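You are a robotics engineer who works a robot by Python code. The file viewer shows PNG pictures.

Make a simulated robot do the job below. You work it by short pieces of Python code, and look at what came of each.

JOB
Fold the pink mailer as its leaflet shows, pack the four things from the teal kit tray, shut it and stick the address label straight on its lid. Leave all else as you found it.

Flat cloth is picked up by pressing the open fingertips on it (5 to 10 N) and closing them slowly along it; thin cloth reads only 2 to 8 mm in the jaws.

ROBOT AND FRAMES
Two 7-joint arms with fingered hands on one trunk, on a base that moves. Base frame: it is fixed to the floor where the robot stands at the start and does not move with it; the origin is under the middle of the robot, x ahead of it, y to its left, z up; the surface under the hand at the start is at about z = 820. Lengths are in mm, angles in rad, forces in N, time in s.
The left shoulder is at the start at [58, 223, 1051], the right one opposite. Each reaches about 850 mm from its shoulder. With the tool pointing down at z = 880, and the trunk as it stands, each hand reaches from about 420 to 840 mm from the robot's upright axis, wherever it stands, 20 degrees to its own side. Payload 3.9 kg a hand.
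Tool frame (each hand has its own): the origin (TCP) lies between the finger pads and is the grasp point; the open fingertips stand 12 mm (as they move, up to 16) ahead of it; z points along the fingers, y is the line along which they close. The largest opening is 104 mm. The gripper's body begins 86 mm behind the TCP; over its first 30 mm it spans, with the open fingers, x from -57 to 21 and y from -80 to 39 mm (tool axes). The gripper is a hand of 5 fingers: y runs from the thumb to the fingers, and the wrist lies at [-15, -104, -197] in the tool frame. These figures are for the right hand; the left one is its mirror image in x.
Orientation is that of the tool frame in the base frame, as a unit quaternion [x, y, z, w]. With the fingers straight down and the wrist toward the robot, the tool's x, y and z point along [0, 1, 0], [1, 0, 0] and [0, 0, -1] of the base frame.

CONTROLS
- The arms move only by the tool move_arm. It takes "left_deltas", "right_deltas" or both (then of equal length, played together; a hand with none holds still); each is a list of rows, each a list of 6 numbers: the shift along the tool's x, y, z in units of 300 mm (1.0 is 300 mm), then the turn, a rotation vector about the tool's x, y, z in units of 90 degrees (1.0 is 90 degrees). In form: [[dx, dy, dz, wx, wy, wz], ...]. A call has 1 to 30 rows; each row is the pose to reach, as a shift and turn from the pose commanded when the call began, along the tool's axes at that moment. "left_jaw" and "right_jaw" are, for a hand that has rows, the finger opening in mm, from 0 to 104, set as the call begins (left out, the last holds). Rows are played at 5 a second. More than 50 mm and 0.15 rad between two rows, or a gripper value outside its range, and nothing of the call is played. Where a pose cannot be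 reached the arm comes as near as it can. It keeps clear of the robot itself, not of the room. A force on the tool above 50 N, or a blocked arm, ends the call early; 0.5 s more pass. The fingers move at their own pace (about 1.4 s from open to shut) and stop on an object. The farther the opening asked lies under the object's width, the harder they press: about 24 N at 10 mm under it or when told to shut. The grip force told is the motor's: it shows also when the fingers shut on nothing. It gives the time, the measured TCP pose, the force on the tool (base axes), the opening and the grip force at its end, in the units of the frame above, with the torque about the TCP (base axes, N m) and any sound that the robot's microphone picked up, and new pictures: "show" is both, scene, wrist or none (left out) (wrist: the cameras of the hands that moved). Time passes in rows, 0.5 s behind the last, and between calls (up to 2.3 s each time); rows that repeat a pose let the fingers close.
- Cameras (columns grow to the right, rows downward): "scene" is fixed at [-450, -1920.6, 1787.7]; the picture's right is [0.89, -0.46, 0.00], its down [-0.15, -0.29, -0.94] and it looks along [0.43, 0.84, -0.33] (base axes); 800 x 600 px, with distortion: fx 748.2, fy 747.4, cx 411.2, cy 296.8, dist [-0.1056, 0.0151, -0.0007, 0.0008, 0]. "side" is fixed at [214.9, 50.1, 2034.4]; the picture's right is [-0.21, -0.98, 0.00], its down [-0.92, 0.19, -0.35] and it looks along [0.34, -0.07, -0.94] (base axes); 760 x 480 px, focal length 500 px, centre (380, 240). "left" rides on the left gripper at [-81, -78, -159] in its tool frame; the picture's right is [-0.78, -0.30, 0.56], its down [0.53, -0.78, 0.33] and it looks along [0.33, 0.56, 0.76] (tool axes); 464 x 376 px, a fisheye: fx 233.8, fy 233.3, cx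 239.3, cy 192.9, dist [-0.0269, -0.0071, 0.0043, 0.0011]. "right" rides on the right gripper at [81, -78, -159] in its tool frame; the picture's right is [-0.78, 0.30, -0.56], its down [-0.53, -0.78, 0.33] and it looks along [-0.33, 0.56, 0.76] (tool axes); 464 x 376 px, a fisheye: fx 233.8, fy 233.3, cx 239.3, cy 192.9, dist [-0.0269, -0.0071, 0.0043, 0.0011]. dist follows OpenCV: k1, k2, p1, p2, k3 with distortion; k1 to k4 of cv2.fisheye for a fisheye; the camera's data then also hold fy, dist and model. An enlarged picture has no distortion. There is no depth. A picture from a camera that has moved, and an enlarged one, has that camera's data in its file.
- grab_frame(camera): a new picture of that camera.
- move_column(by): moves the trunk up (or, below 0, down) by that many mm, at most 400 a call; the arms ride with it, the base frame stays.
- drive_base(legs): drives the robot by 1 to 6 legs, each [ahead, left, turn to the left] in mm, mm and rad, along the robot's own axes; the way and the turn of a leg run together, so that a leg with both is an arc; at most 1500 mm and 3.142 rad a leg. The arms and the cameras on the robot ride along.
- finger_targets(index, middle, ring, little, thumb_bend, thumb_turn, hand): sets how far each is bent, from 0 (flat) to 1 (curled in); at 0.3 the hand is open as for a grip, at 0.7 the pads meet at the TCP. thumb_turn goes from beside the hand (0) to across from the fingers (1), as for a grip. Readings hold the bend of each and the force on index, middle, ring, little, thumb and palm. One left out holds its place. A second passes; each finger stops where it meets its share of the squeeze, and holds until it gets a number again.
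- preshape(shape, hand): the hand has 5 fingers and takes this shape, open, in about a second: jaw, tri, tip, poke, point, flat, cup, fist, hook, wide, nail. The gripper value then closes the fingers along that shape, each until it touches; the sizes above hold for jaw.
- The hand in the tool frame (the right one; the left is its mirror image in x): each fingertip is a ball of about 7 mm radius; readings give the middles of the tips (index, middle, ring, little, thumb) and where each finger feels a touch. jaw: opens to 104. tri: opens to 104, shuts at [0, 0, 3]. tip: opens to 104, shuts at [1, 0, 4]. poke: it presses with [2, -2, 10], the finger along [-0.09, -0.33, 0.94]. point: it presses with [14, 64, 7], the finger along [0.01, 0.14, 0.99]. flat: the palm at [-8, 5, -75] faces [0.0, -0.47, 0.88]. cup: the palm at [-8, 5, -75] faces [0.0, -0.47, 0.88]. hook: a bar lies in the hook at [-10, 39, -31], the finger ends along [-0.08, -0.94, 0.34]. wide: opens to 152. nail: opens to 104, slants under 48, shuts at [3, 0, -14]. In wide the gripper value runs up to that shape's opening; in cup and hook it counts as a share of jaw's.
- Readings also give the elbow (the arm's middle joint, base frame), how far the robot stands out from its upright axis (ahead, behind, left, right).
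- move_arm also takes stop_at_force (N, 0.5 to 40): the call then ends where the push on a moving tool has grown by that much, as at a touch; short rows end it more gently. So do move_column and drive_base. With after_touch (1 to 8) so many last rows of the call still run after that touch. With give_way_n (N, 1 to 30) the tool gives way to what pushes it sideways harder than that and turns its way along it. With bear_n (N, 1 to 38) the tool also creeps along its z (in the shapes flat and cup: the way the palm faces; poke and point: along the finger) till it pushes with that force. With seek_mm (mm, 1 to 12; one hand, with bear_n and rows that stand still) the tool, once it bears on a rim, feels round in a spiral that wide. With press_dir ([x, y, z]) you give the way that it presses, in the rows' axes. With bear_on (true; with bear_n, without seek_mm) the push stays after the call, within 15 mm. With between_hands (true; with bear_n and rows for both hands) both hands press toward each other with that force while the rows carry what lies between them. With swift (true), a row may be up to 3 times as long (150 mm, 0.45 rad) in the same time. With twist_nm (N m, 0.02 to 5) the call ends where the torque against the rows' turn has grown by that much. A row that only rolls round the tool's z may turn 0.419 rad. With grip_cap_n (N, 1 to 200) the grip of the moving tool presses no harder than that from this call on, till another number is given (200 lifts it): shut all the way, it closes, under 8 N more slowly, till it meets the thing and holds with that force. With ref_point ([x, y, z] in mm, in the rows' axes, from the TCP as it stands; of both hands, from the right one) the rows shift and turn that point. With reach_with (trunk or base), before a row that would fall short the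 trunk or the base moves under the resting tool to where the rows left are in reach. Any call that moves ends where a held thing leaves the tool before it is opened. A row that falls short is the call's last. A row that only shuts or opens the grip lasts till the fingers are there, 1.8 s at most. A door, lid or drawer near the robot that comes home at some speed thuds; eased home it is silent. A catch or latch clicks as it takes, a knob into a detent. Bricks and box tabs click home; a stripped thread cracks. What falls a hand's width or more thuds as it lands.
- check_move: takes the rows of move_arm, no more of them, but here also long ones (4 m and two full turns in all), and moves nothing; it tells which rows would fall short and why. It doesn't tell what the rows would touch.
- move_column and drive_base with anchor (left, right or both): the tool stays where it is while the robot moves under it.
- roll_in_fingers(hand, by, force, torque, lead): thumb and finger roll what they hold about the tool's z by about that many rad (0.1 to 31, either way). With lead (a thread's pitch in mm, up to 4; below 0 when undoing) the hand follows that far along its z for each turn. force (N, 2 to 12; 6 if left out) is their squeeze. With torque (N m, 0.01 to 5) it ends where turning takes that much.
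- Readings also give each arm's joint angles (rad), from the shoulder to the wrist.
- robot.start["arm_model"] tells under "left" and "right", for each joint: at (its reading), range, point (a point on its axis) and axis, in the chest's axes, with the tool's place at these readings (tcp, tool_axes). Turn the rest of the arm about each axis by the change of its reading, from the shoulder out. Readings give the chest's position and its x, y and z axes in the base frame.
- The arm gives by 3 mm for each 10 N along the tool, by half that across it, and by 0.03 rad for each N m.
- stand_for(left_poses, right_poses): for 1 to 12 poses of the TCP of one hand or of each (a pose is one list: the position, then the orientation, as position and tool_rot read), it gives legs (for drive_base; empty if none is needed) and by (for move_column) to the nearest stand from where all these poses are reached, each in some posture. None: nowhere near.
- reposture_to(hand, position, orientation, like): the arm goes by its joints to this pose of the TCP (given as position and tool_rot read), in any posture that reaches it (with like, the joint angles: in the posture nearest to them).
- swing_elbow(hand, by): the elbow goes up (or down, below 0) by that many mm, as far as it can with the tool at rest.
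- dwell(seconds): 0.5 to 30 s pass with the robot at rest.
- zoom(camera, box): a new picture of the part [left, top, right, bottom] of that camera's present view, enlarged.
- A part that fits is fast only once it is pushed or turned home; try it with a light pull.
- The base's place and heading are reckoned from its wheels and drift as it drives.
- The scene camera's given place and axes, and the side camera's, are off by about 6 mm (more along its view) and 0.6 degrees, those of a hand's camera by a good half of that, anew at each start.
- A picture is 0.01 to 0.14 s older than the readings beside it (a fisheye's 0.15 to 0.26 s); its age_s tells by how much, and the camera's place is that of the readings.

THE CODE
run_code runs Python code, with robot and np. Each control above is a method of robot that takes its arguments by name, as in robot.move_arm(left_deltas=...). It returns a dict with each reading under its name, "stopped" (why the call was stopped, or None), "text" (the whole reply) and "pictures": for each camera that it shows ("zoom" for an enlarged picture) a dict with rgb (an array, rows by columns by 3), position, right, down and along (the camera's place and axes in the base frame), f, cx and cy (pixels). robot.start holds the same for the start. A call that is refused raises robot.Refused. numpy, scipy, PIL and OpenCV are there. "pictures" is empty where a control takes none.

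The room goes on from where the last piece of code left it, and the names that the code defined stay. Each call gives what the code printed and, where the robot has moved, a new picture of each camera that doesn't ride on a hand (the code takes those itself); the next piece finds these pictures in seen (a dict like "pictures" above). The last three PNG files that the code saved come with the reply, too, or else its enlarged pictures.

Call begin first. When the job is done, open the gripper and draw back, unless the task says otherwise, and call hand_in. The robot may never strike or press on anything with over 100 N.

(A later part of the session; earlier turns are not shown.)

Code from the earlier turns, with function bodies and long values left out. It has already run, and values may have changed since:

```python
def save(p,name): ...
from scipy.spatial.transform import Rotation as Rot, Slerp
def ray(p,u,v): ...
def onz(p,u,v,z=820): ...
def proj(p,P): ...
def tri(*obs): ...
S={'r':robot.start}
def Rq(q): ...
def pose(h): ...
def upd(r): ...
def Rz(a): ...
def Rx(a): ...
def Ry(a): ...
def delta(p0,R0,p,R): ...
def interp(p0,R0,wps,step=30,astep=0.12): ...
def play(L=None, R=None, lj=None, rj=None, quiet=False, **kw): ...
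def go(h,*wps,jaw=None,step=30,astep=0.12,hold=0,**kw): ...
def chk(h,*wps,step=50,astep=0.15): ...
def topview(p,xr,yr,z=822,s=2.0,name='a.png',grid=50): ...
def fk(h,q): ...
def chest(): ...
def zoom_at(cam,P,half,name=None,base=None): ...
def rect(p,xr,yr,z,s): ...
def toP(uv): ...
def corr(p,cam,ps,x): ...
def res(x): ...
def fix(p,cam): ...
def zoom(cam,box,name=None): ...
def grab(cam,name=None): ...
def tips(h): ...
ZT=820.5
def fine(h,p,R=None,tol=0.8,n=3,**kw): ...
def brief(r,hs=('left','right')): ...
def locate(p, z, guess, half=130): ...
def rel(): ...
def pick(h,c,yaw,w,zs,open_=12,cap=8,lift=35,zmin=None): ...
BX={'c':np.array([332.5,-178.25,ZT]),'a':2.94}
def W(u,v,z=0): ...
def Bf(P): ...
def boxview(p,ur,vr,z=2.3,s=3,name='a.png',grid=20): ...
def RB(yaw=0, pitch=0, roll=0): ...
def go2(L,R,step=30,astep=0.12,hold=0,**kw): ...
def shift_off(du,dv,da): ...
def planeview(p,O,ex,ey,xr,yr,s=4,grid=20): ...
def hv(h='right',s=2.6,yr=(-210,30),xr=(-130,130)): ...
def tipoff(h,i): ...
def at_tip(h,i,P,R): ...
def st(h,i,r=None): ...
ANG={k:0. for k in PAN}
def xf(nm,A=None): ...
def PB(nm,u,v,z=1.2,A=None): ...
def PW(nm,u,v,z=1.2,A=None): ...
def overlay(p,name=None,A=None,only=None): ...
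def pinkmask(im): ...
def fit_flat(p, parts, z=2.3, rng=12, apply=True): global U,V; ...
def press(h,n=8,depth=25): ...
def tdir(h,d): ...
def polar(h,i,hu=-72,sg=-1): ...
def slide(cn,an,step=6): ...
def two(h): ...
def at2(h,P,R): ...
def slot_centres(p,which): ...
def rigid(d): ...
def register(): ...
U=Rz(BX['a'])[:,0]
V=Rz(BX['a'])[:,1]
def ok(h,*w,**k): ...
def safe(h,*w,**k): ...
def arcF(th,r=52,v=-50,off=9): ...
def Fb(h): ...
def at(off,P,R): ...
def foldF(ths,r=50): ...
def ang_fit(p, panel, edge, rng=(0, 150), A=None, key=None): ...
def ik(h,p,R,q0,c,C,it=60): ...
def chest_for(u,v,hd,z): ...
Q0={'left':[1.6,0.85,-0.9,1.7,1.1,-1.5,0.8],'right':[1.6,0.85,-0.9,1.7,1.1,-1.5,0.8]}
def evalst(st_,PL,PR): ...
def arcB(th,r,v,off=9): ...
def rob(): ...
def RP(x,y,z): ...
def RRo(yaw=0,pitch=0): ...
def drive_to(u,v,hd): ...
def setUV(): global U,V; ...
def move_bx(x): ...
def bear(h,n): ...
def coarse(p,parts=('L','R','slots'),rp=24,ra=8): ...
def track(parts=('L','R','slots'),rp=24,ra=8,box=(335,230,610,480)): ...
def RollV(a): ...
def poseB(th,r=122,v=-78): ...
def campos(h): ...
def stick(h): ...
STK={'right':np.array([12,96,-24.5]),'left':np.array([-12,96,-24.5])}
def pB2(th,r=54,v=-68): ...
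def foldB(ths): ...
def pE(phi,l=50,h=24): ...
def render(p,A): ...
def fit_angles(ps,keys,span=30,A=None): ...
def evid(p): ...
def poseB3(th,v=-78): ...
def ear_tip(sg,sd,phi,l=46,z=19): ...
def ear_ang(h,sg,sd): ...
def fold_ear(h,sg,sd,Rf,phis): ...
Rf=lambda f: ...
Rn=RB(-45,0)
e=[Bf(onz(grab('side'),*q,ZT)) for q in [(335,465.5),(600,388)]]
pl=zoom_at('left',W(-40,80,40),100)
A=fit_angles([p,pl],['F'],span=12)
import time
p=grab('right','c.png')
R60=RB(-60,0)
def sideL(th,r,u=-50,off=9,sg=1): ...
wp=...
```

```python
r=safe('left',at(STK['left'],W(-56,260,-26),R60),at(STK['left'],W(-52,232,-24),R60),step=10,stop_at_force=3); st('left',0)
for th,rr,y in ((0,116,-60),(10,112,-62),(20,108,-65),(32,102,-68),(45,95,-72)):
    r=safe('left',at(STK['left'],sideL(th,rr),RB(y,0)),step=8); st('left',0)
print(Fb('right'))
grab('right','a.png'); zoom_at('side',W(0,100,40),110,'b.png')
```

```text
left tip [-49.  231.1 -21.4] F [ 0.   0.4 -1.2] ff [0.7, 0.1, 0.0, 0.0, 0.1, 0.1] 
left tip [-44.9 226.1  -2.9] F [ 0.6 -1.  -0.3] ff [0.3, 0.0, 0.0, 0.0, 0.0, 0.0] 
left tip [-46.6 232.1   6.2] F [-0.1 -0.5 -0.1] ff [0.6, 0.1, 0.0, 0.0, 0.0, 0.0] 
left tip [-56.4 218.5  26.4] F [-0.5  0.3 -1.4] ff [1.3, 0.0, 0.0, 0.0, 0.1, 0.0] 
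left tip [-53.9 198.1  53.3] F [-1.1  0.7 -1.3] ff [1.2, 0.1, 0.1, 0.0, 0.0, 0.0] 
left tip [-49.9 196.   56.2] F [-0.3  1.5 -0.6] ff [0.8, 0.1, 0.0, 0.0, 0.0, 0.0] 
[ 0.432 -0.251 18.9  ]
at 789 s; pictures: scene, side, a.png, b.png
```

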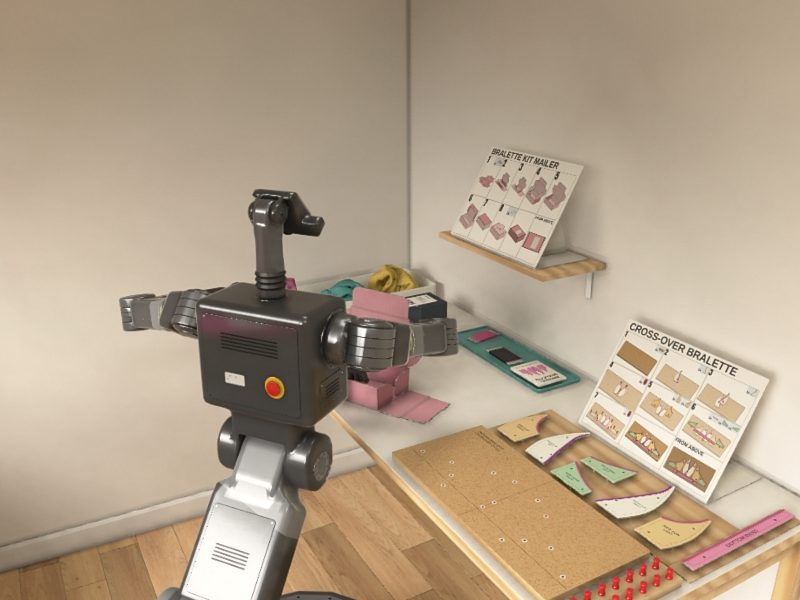

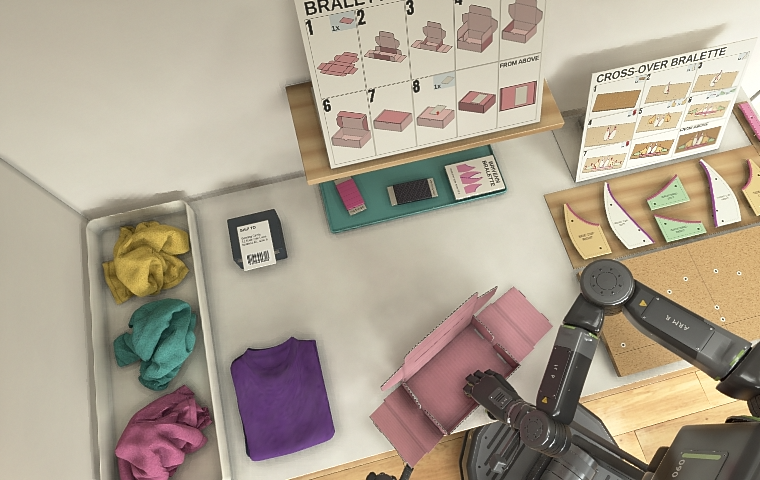

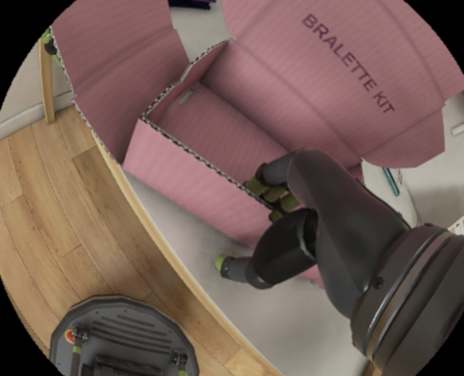

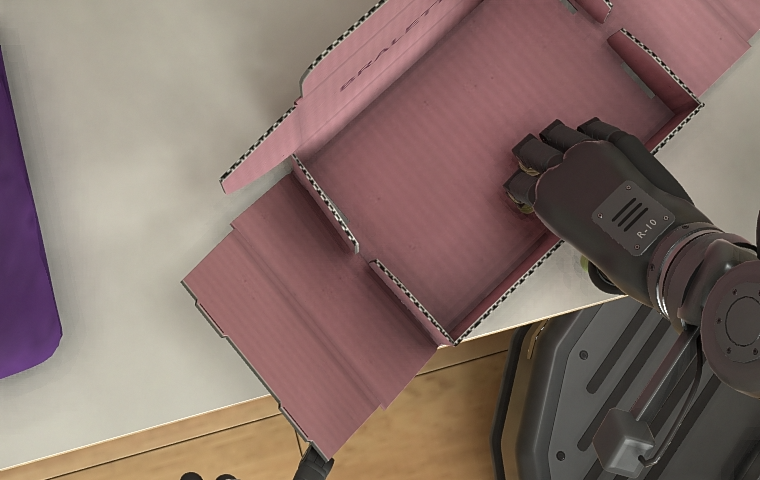

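```python
for th,rr,u,y in ((45,85,-30,-78),(58,70,-20,-82),(70,55,-15,-84),(80,52,-15,-85),(88,50,-15,-85)):
    r=safe('left',at(STK['left'],sideL(th,rr,u),RB(y,0)),step=8); st('left',0)
print(Fb('right'))
grab('right','a.png'); p=zoom_at('side',W(0,100,40),90,'b.png'); grab('left','c.png')
```

```text
left tip [-21.4 176.5  63.1] F [ 0.6  1.  -0.4] ff [1.4, 0.0, 0.1, 0.0, 0.0, 0.1] 
left tip [-25.1 159.3  55.3] F [ 0.1  1.6 -1.2] ff [1.7, 0.0, 0.0, 0.0, 0.0, 0.0] 
left tip [-10.3 140.7  49.7] F [-0.   2.1 -1.5] ff [1.7, 0.1, 0.0, 0.0, 0.1, 0.0] 
left tip [-19.3 128.2  54.4] F [-1.   1.3  0.6] ff [2.0, 0.0, 0.1, 0.0, 0.1, 0.0] 
left tip [-20.3 131.   44. ] F [ 1.1  2.6 -1.2] ff [2.1, 0.1, 0.1, 0.1, 0.0, 0.0] 
[-0.472 -1.808 17.8  ]
at 796 s; pictures: scene, side, a.png, b.png, c.png
```

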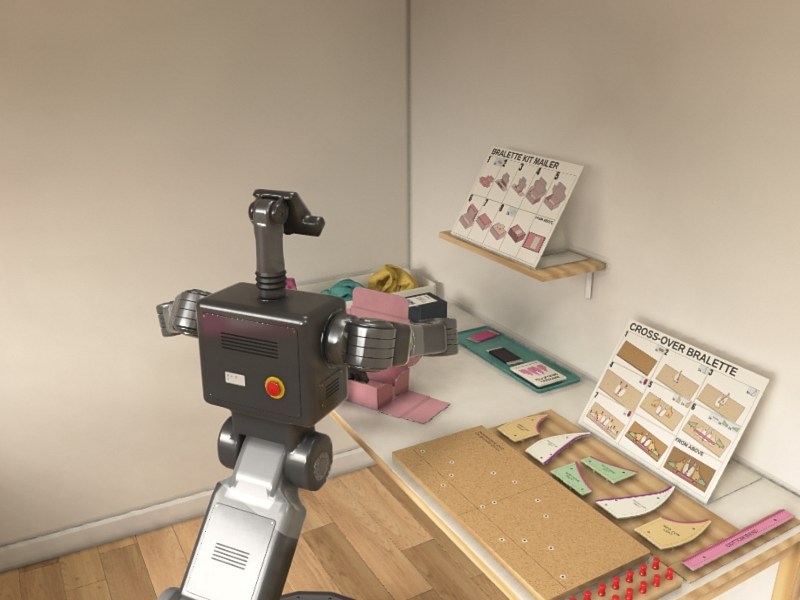

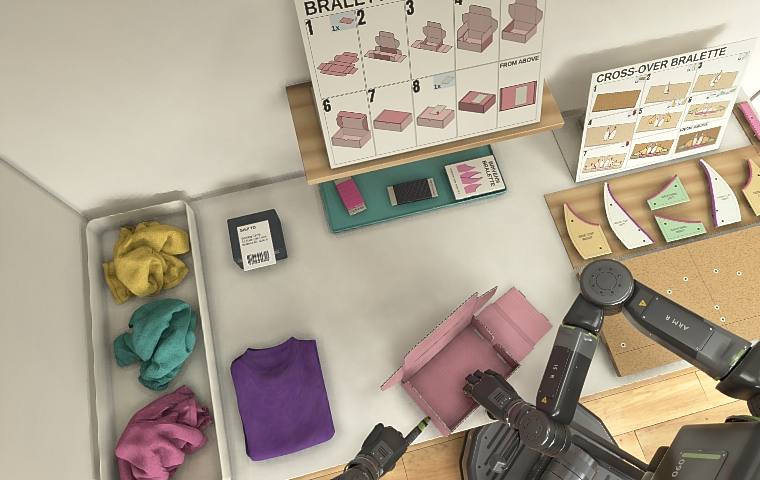

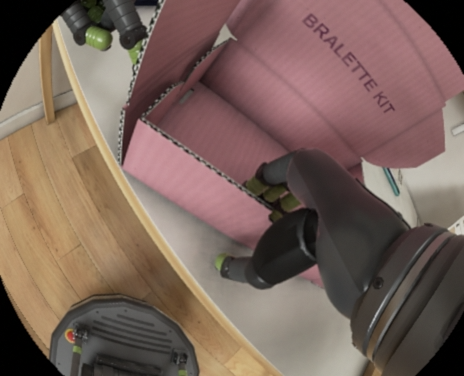

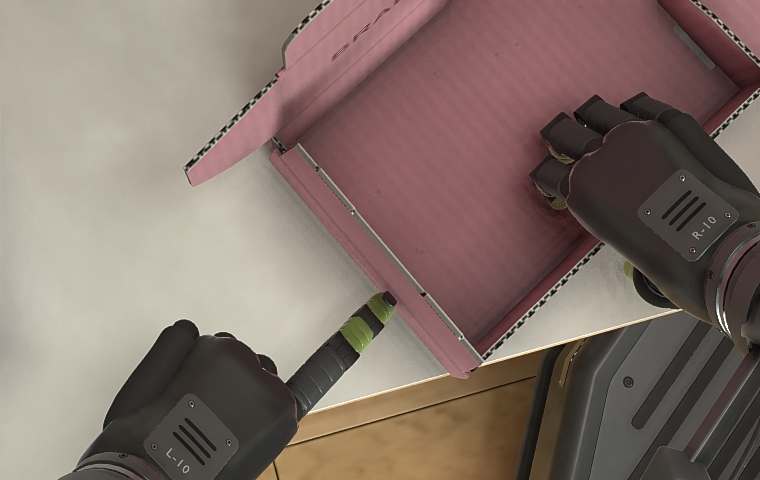

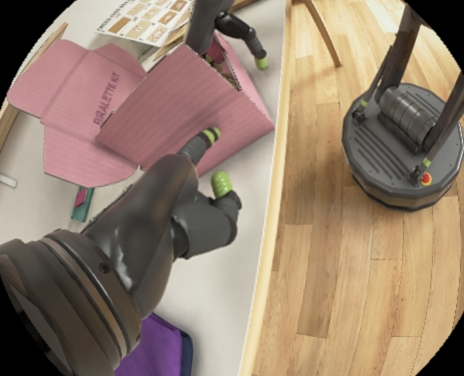

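```python
for th in (91,94,97):
    r=safe('left',at(STK['left'],sideL(th,50,-15),RB(-85,0)),step=3,hold=2); st('left',0); print(Fb('right'))
    if S['r']['left_finger forces'][0]>3.5: break
pL=grab('left','c.png'); pR=grab('right','a.png'); p=zoom_at('side',W(0,100,40),90,'b.png')
A=fit_angles([pL,pR,p],['sL','rL','iL'],span=18,A=dict(ANG,sL=88,rL=5,iL=5))
overlay(pR,'a.png',A); overlay(pL,'c.png',A)
```

```text
left tip [-10.4 120.9  55.5] F [-0.3  2.3 -0.5] ff [4.4, 0.0, 0.0, 0.0, 0.1, 0.0] 
[ 0.684 -1.092 17.48 ]
{'sL': 93.0, 'rL': 1.5, 'iL': 0.6}
at 797 s; pictures: scene, side, b.png, a.png, c.png
```

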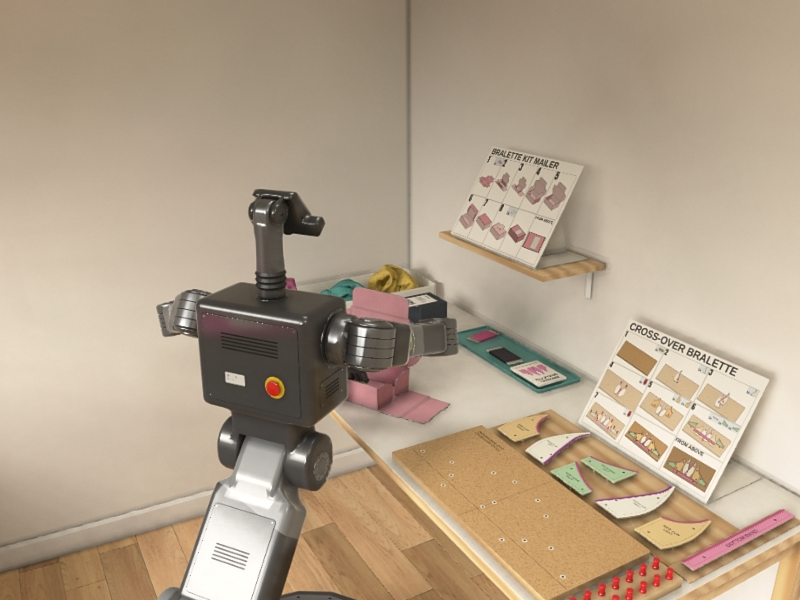

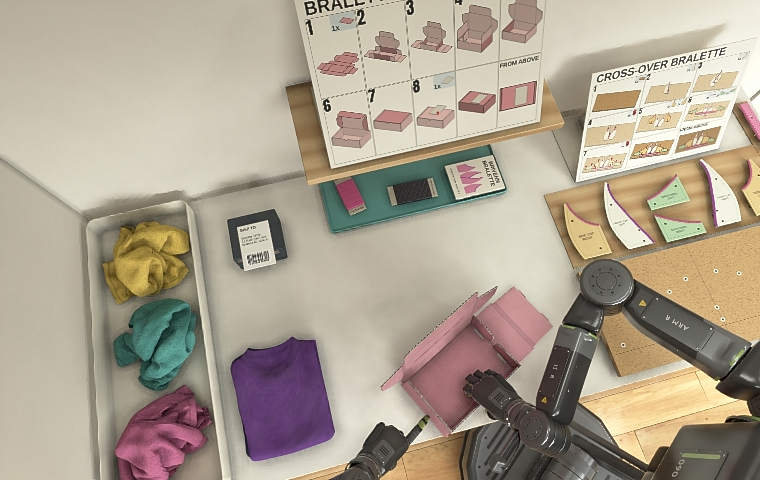

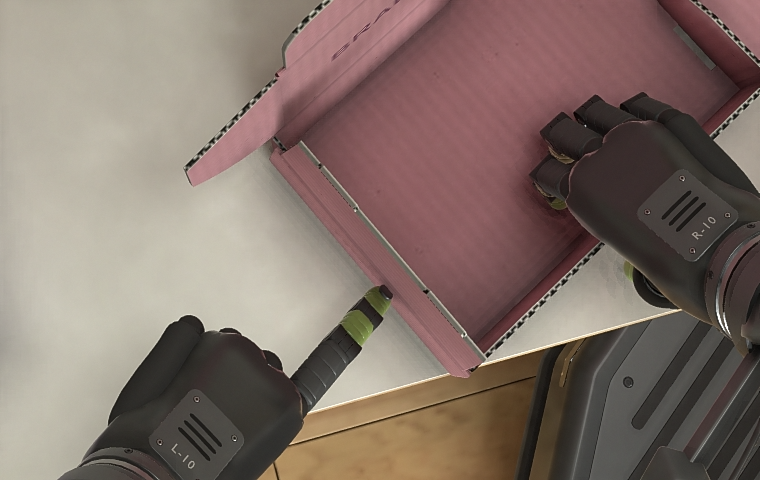

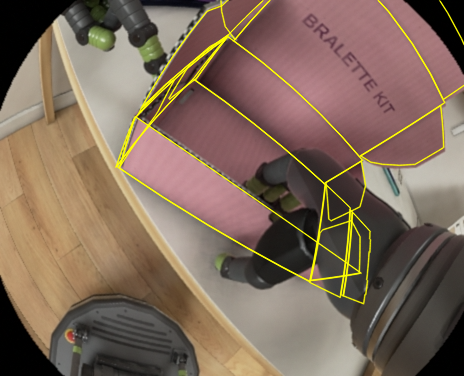

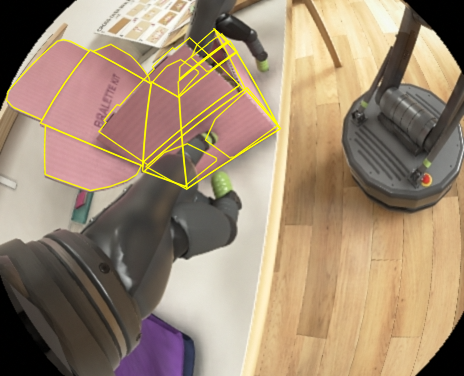

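```python
safe('left',at(STK['left'],sideL(70,50,-15),RB(-85,0)),at(STK['left'],sideL(45,55,-15),RB(-85,0)),at(STK['left'],W(-60,240,40),RB(-70,0)),step=10); st('left',0)
pL=grab('left'); pR=grab('right'); p=zoom_at('side',W(0,100,40),90)
ANG=fit_angles([pL,pR,p],['sL','rL','iL'],span=24,A=dict(ANG,sL=55,rL=1,iL=1))
overlay(p,'b.png'); overlay(pL,'c.png')
print(Q0)
def sideS(sg,th,r,u=-50,off=9): return sideL(th,r,u,off,sg)
Q0={h:np.array(S['r'][h+'_joint angles']) for h in ('left','right')}
PLs=[(W(-72,-10,110),RB(0,0)),(W(-72,-10,45),RB(0,0)),(W(-72,-10,80),RB(0,0))]
PRs=[at(STK['right'],W(-110,-225,12),RB(20,0)),at(STK['right'],W(-45,-225,12),RB(20,0)),at(STK['right'],sideS(-1,45,85,-30),RB(50,0)),at(STK['right'],sideS(-1,90,50,-15),RB(70,0))]
Q0['right']=Q0['left']*np.array([-1,1,-1,1,-1,1,-1]); print(S['r']['right_joint angles'],S['r']['left_joint angles'])
Q0['right']=np.array(S['r']['right_joint angles'])
for s_ in [(-429,-104,10,1175),(-480,0,0,1175),(-440,0,0,1175),(-520,0,0,1175),(-480,-60,0,1175),(-480,-100,0,1175),(-450,0,-10,1175),(-480,0,0,1100)]:
    print(s_,evalst(s_,PLs,PRs))
```

```text
left tip [-60.7 236.6  42.7] F [-0.3 -0.3 -0.1] ff [0.0, 0.0, 0.0, 0.1, 0.0, 0.1] 
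{'sL': 59.5, 'rL': 0.5, 'iL': 0.3}
{'left': [1.6, 0.85, -0.9, 1.7, 1.1, -1.5, 0.8], 'right': [1.6, 0.85, -0.9, 1.7, 1.1, -1.5, 0.8]}
[1.311, 0.14, -1.768, 1.93, 0.635, -1.728, 2.002] [0.829, 1.232, -0.988, 1.522, 1.972, -1.171, -1.339]
(-429, -104, 10, 1175) [0.23, 0.29, 0.25, -94, -20, 0.11, 0.37]
(-480, 0, 0, 1175) [0.37, 0.46, 0.42, 0.09, 0.25, 0.49, 0.76]
(-440, 0, 0, 1175) [0.34, 0.4, 0.36, 0.0, 0.15, 0.36, 0.6]
(-520, 0, 0, 1175) [0.37, 0.48, 0.44, 0.18, 0.37, 0.63, 0.92]
(-480, -60, 0, 1175) [0.33, 0.39, 0.36, 0.03, 0.2, 0.43, 0.72]
(-480, -100, 0, 1175) [0.27, 0.33, 0.29, 0.02, 0.2, 0.41, 0.71]
(-450, 0, -10, 1175) [0.25, 0.31, 0.27, 0.11, 0.28, 0.52, 0.79]
(-480, 0, 0, 1100) [0.38, 0.38, 0.37, -77, 0.05, 0.33, 0.58]
at 801 s; pictures: scene, side, b.png, c.png
```

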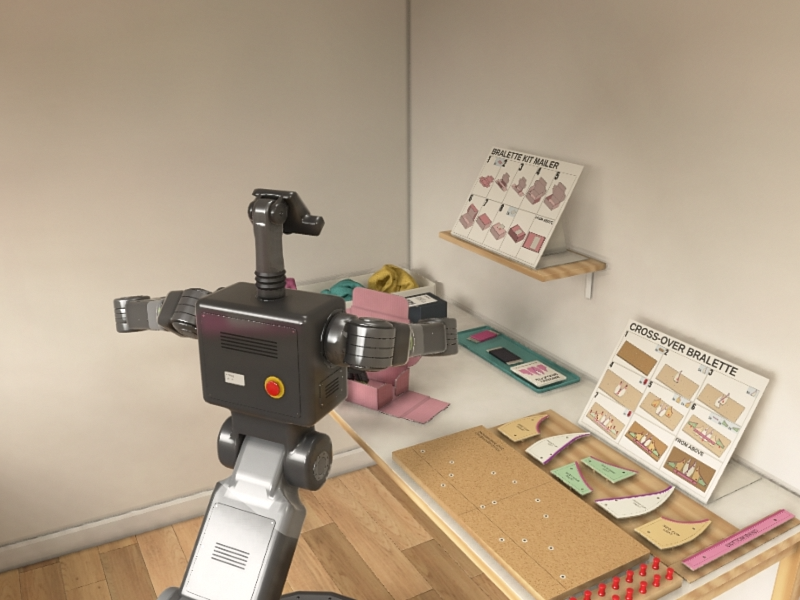

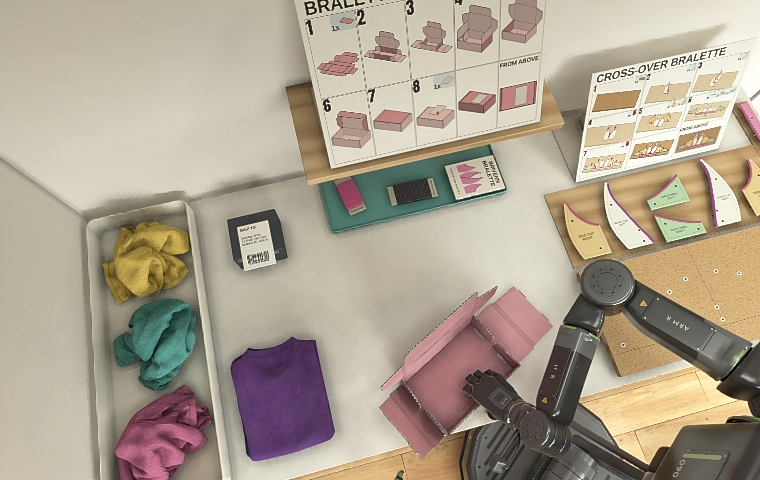

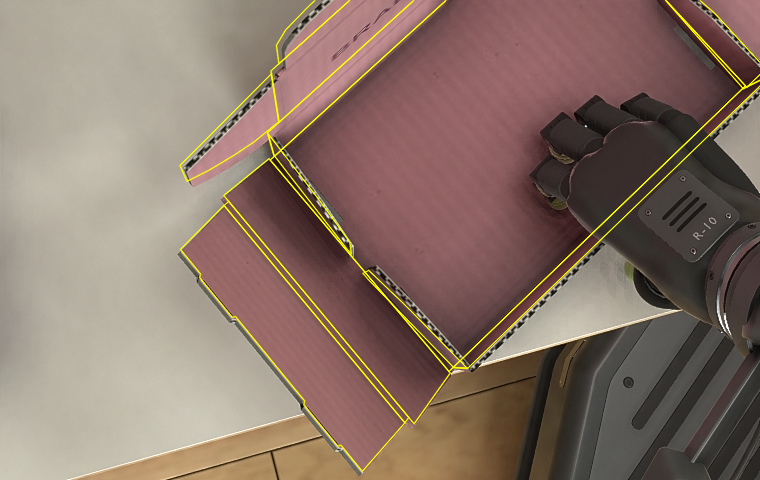

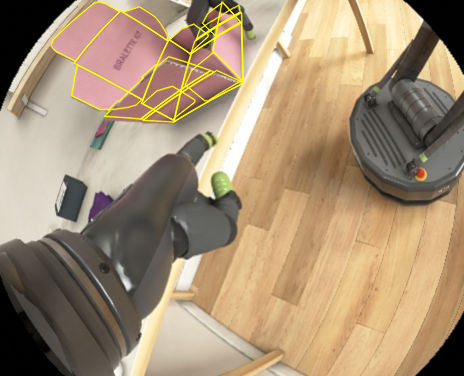

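```python
p,R=pose('right'); safe('right',p+[0,0,30],p+[0,0,100],step=15)
safe('right',(W(-130,-150,130),RB(15,0)))
safe('left',(W(-150,260,130),RB(-30,0)))
r=drive_to(-520,0,0)
print(Bf(pose('left')[0]),Bf(pose('right')[0]))
upd(robot.preshape(shape='jaw',hand='left')); 
safe('left',(W(-170,120,110),RB(-5,0)),jaw=50); safe('right',(W(-170,-170,110),RB(10,0)))
pL=grab('left'); pR=grab('right'); overlay(pL,'a.png'); overlay(pR,'b.png'); overlay(zoom_at('side',W(0,0,40),130),'c.png')
```

```text
Traceback (most recent call last):
  File "code101", line 3, in <module>
    safe('right',(W(-130,-150,130),RB(15,0)))
    ~~~~^^^^^^^^^^^^^^^^^^^^^^^^^^^^^^^^^^^^^
  File "code52", line 9, in safe
    ok(h,*w); k.setdefault('quiet',True); r=go(h,*w,**k)
    ~~^^^^^^
  File "code52", line 7, in ok
    if not t.startswith('every'): raise RuntimeError(t)
                                  ^^^^^^^^^^^^^^^^^^^^^
RuntimeError: right hand would fall short: row 4 (row 4: joint 4 at its end (1 is at the shoulder); short by 38.0 mm and 0.052 rad; the last pose is in reach with the trunk moved by 100.0 mm; with reach_with the robot looks for a place from which the rows are in reach)
at 803 s; pictures: scene, side
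```

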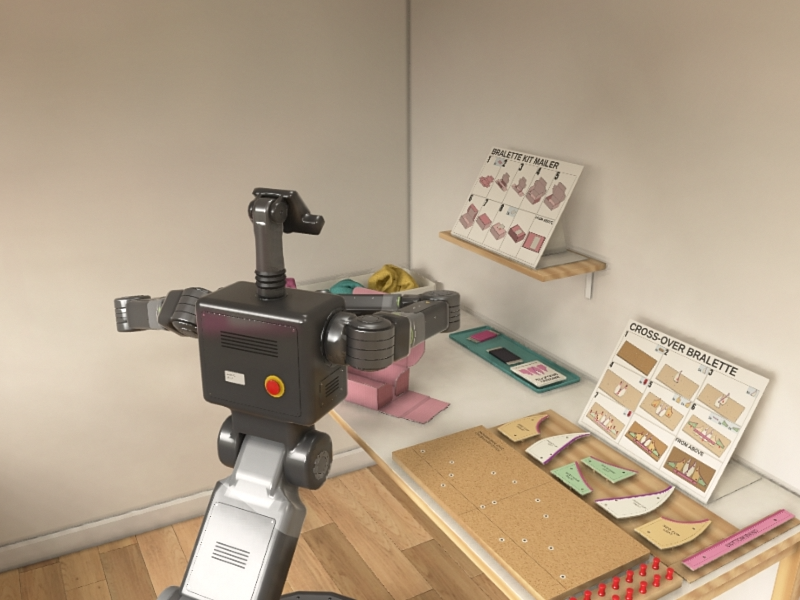

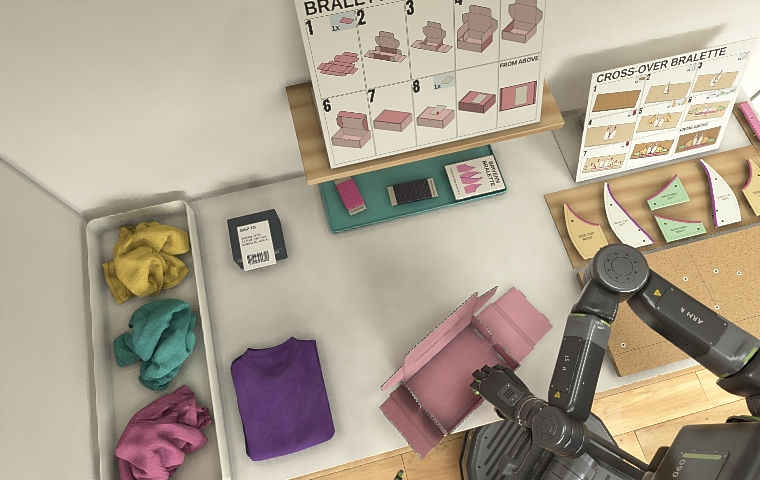

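```python
safe('right',(W(-65,-90,118),RB(5,0)))
safe('left',(W(-100,270,110),RB(-40,0)))
r=drive_to(-520,0,0)
print(Bf(pose('left')[0]),Bf(pose('right')[0]))
upd(robot.preshape(shape='jaw',hand='left')); 
safe('right',(W(-120,-170,110),RB(10,0)))
safe('left',(W(-130,130,120),RB(-5,0)),jaw=50)
pL=grab('left'); pR=grab('right'); overlay(pL,'a.png'); overlay(pR,'b.png'); overlay(zoom_at('side',W(0,0,40),130),'c.png')
```

```text
robot [-175.2, -411.4, 0.524] [-524.099   -0.362    0.   ] None
[-132.618  313.081  109.3  ] [-158.784  -48.411  117.3  ]
at 814 s; pictures: scene, side, a.png, b.png, c.png
```

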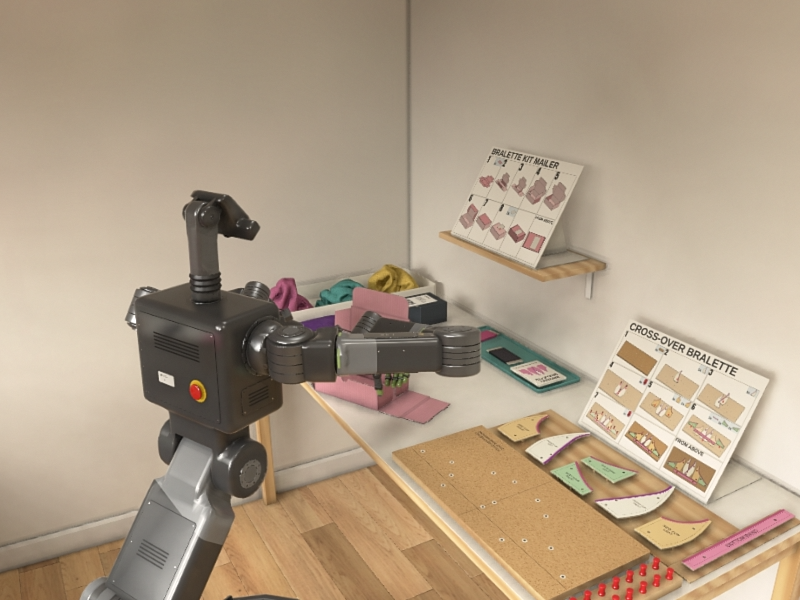

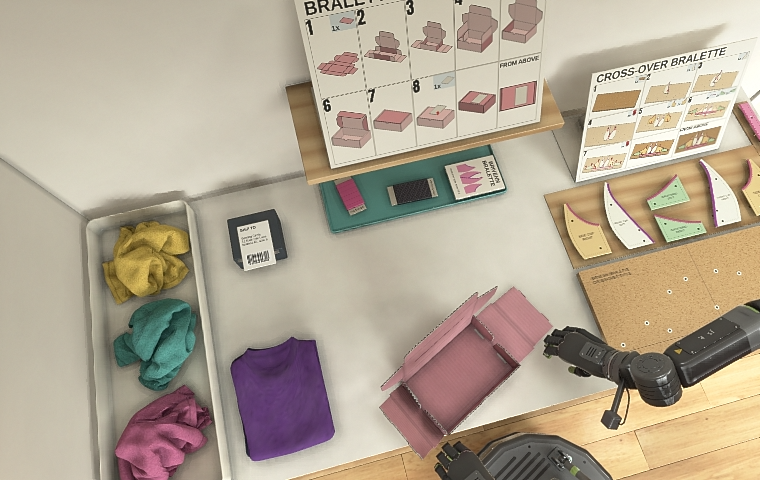

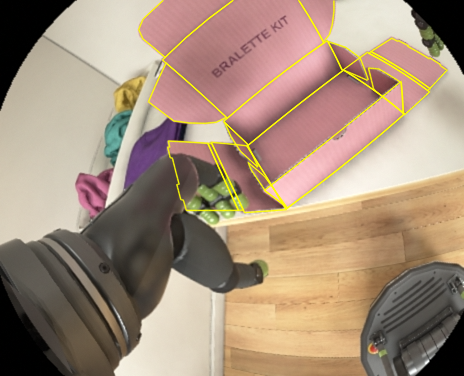

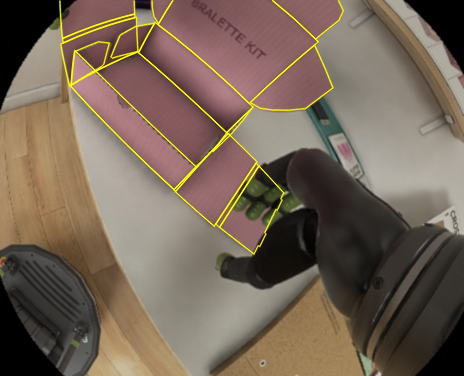

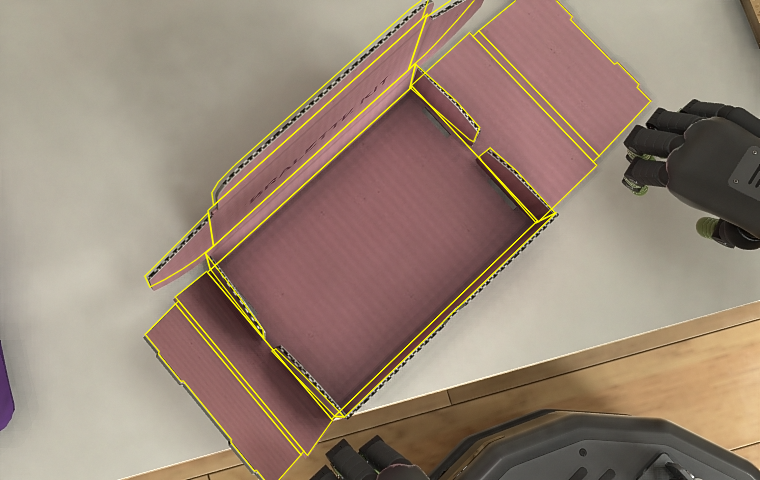

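```python
safe('right',(W(-200,-260,80),RB(20,0)))
stick('right')
R0=RB(0,0)
safe('left',(W(-72,40,120),R0),(W(-72,-45,110),R0),jaw=36)
fine('left',W(-72,-45,95),R0)
r=safe('left',(W(-72,-45,42),R0),step=6,stop_at_force=3); print(r['stopped'],Bf(pose('left')[0]))
r=go('left',pose('left')[0],jaw=0,hold=7,grip_cap_n=14); print(np.round(Bf(tips('left')),1))
pL=grab('left'); overlay(pL,'a.png'); overlay(zoom_at('side',W(0,0,40),130),'c.png')
```

```text
[[12.0, 95.5, -24.3], [-8.5, -11.9, -53.1], [-25.1, -9.2, -62.3], [-41.0, -10.6, -66.6], [11.9, 36.2, -34.3]] [0.0, 0.97, 1.0, 1.0, 1.0, 0.93]
left fine err [1.8 1.  0.6]
None [-71.956 -46.474  40.1  ]
left p [ 238.9 -224.2  861. ] q [ 0.503  0.864 -0.002  0.001] F [ 0.1 -0.2 -0. ] w 0.2 g 14.1 ff [6.9, 3.9, 1.5, 0.2, 12.5, 0.0]
[[-66.9 -51.8  36.4]
 [-67.9 -35.   36.9]
 [-67.1 -18.7  41.3]
 [-69.3  -3.3  52.7]
 [-79.9 -46.5  37.2]]
at 835 s; pictures: scene, side, a.png, c.png
```

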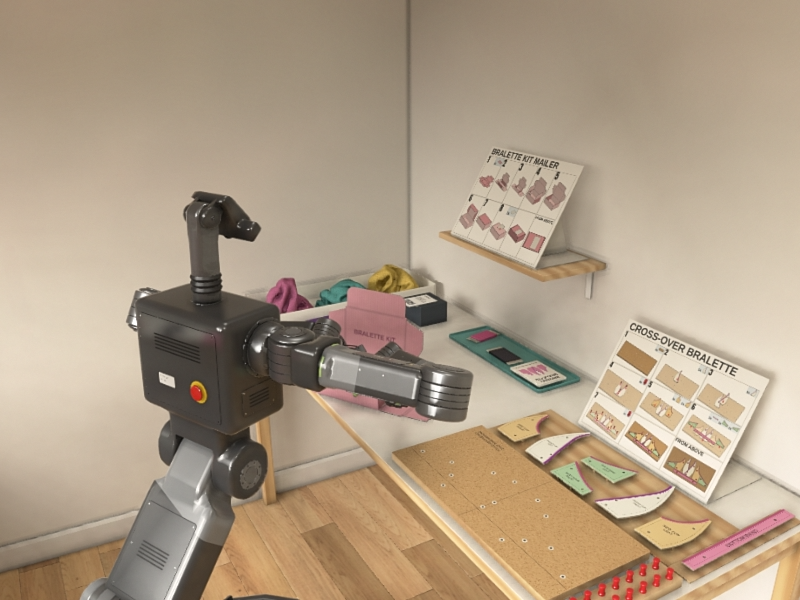

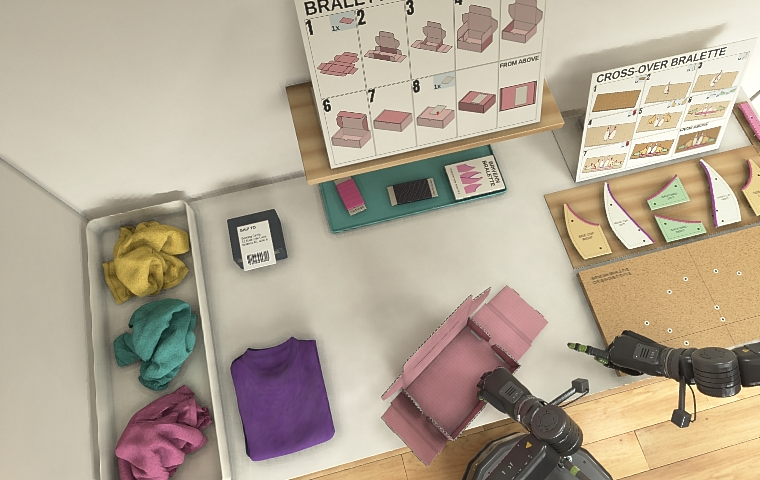

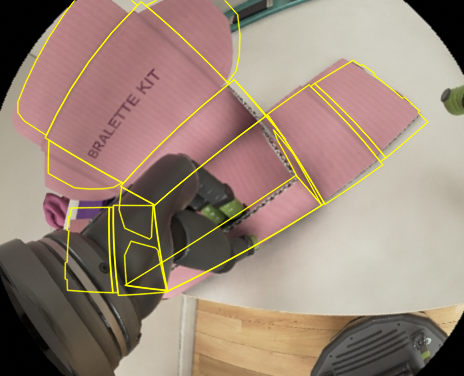

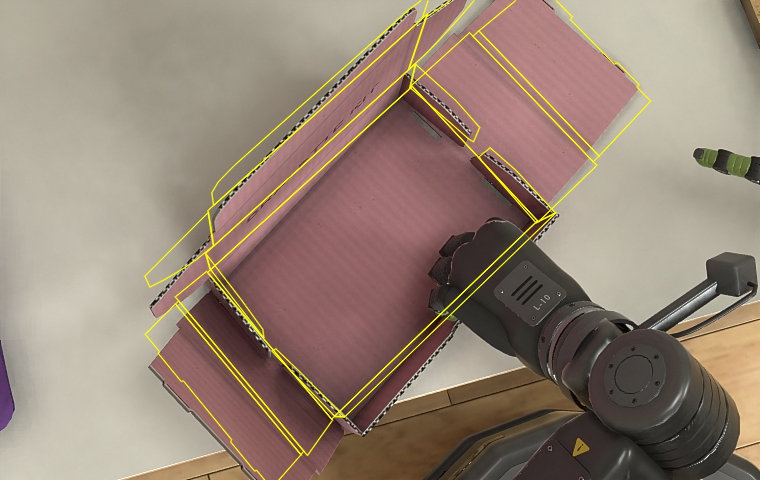

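```python
def fit_all(ps,keys,pose_=True,rp=12,ra=6,span=12,apply=True,verbose=True):
    global ANG
    A=dict(ANG); E=[evid(p) for p in ps]; c0=BX['c'].copy(); a0=BX['a']
    wts=[1/(p['f']/np.linalg.norm(p['position']-BX['c']))**2 for p in ps]
    def sc(x):
        BX['c']=c0+Rz(a0)@np.array([x[0],x[1],0]); BX['a']=a0+x[2]
        B=dict(A,**{k:A[k]+x[3+i] for i,k in enumerate(keys)})
        return sum(float((render(p,B)*e).sum())*w for p,e,w in zip(ps,E,wts))
    x=np.zeros(3+len(keys)); best=sc(x); base=np.array([rp,rp,ra]+[span]*len(keys),float)
    idx=list(range(0 if pose_ else 3,len(x))); rng=np.random.default_rng(0)
    for f in (0.6,0.3,0.15,0.08,0.04):
        for rep in range(6):
            imp=False
            dirs=[np.eye(len(x))[i] for i in idx]
            for _ in range(len(idx)):
                d=np.zeros(len(x)); j=rng.choice(idx,min(2,len(idx)),replace=False); d[j]=rng.choice([-1,1],len(j))*0.7; dirs.append(d)
            for d in dirs:
                for sg in (1,-1):
                    y=x+sg*d*base*f; s=sc(y)
                    if s>best: best=s; x=y; imp=True; break
            if not imp: break
    sc(x); B=dict(A,**{k:round(float(A[k]+x[3+i]),1) for i,k in enumerate(keys)})
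    if verbose: print('shift',np.round(x[:3],1),{k:B[k] for k in keys},'->',np.round(BX['c'],1),round(BX['a'],2))
    if apply: ANG=B
    else: BX['c']=c0; BX['a']=a0
    setUV(); return x,B
t=time.time()
pS=zoom_at('side',W(0,0,40),150); pL=grab('left'); pR=grab('right')
fit_all([pS,pL,pR],['F','B','sL']); print(time.time()-t)
overlay(pS,'a.png'); overlay(pL,'b.png'); overlay(pR,'c.png')
```

```text
shift [-4.4  4.6  3.9] {'F': 87.7, 'B': 82.8, 'sL': 59.2} -> [ 271.7 -146.   820.5] 34.05
9.306006669998169
at 835 s; pictures: a.png, b.png, c.png
```

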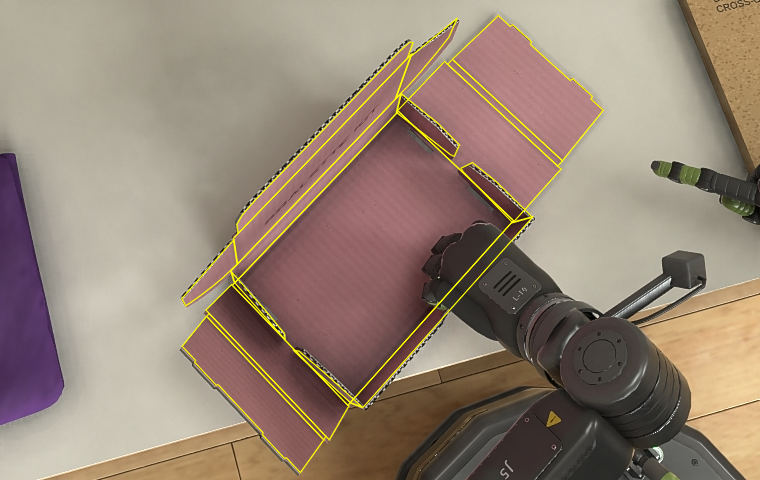

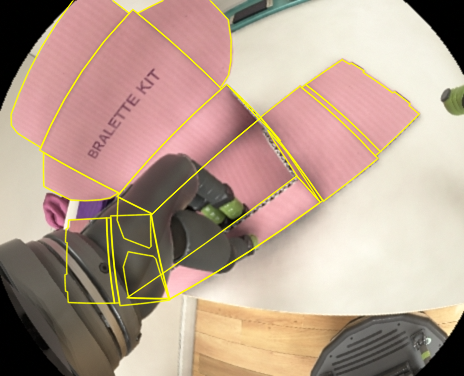

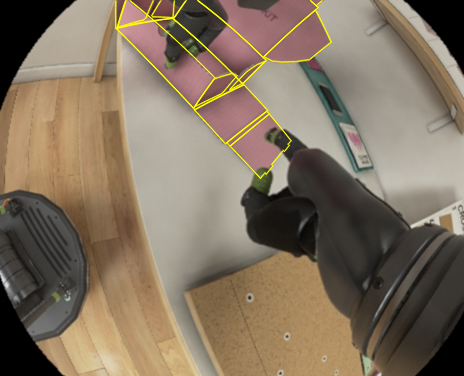

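```python
p,R=pose('left'); safe('left',(p+U*32,Rz(-4)@R),step=6,astep=0.02)
P=Bf(p); c=p+U*32; BX['c']=c+Rz(-4)@(BX['c']-p); BX['a']-=4; setUV()
pS=zoom_at('side',W(0,0,40),150); pL=grab('left'); fit_all([pS,pL],['F'])
safe('right',at(STK['right'],W(-125,-215,40),RB(25,0)))
r=safe('right',at(STK['right'],W(-120,-215,14),RB(25,0)),step=6,stop_at_force=2); st('right',0)
pHold,RHold=pose('left'); piv=W(72,114,0)
def tilt(ro,pi):
    M=Rot.from_rotvec(-U*np.radians(ro)+V*np.radians(pi)).as_matrix(); return (piv+M@(pHold-piv),M@RHold)
print(Bf(tilt(5,6)[0]))
safe('left',tilt(5,6),step=5,astep=0.02,hold=1); print(Fb('left'))
overlay(zoom_at('right',W(-60,-200,10),110),'a.png'); overlay(grab('left'),'b.png'); overlay(zoom_at('side',W(0,-60,40),130),'c.png')
```

```text
shift [-5.4  7.8  5. ] {'F': 90.3} -> [ 295.  -126.5  820.5] 35.07
right tip [-120.2 -212.9   14.1] F [-0.3 -0.4  0.2] ff [0.0, 0.0, 0.0, 0.0, 0.0, 0.0] 
[-63.623 -41.842  69.662]
[-0.017 -0.721 -0.4  ]
at 841 s; pictures: scene, side, a.png, b.png, c.png
```

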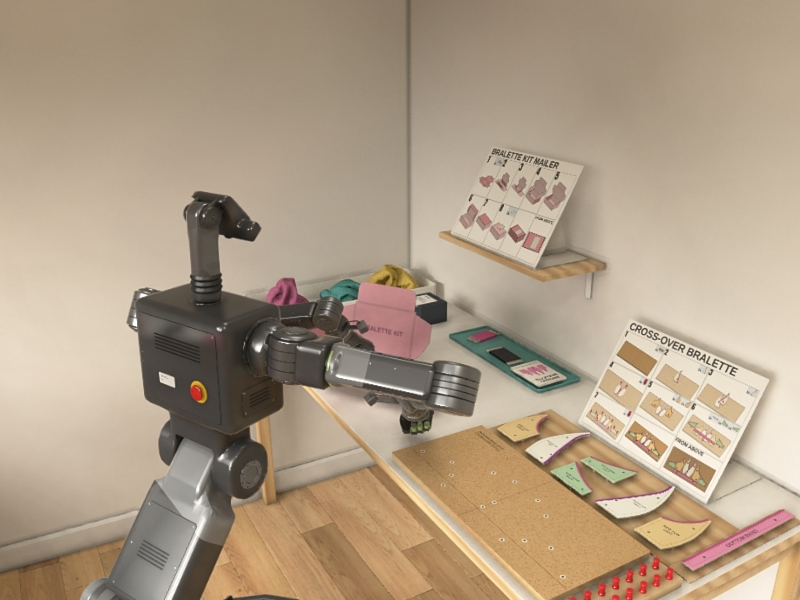

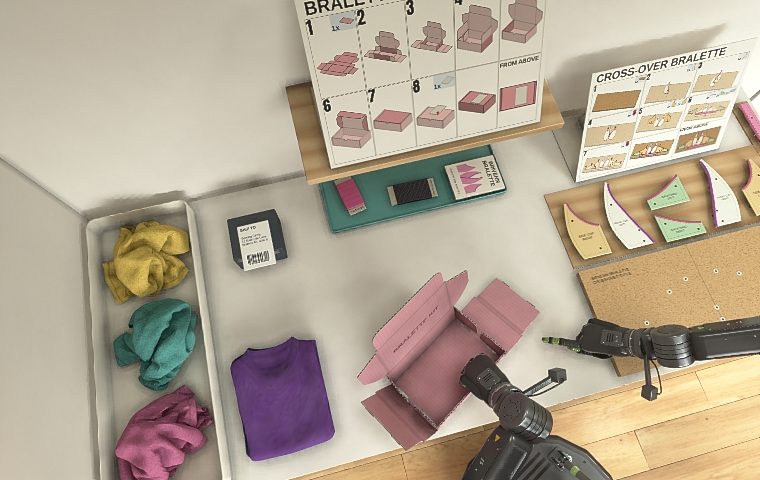

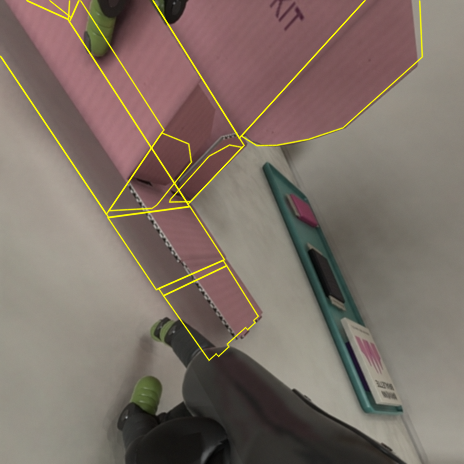

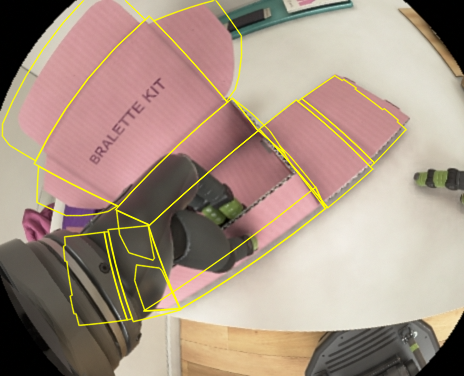

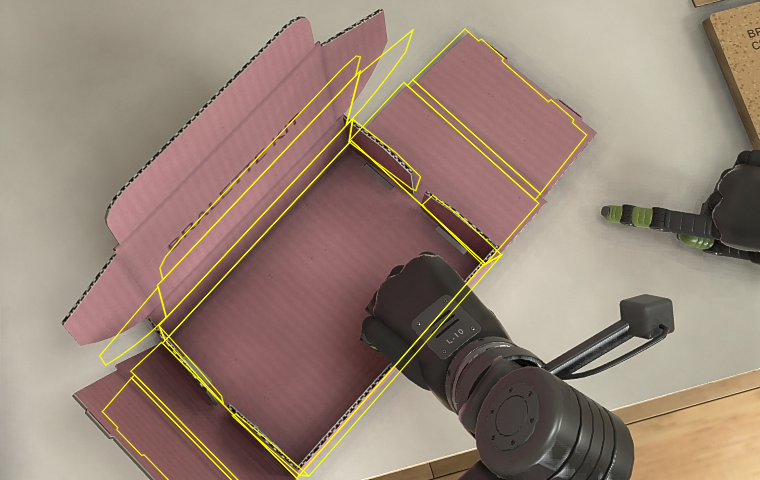

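```python
r=safe('right',at(STK['right'],W(-52,-212,13),RB(25,0)),step=6,stop_at_force=2); st('right',0)
overlay(zoom_at('right',W(-60,-200,10),110),'a.png')
safe('left',tilt(1,2),step=5,astep=0.02,hold=1); print(Fb('left')); st('right',0)
r=safe('left',(pHold+[0,0,1],RHold),step=3,astep=0.02,hold=1); print(Fb('left')); st('right',0)
overlay(grab('left'),'b.png'); overlay(zoom_at('side',W(0,-60,40),130),'c.png')
```

```text
right tip [ -50.1 -212.6   13.7] F [-0.4  0.1  0.5] ff [0.4, 0.0, 0.0, 0.0, 0.1, 0.0] 
[0.992 0.892 0.6  ]
right tip [ -49.6 -213.    13.8] F [ 0.4  0.4 -0.7] ff [0.8, 0.1, 0.1, 0.0, 0.0, 0.0] 
[ 0.057  0.082 -0.6  ]
right tip [ -59.6 -215.1    7. ] F [-0.3 -0.5  0.1] ff [0.5, 0.1, 0.1, 0.0, 0.1, 0.0]
at 847 s; pictures: scene, side, a.png, b.png, c.png
```

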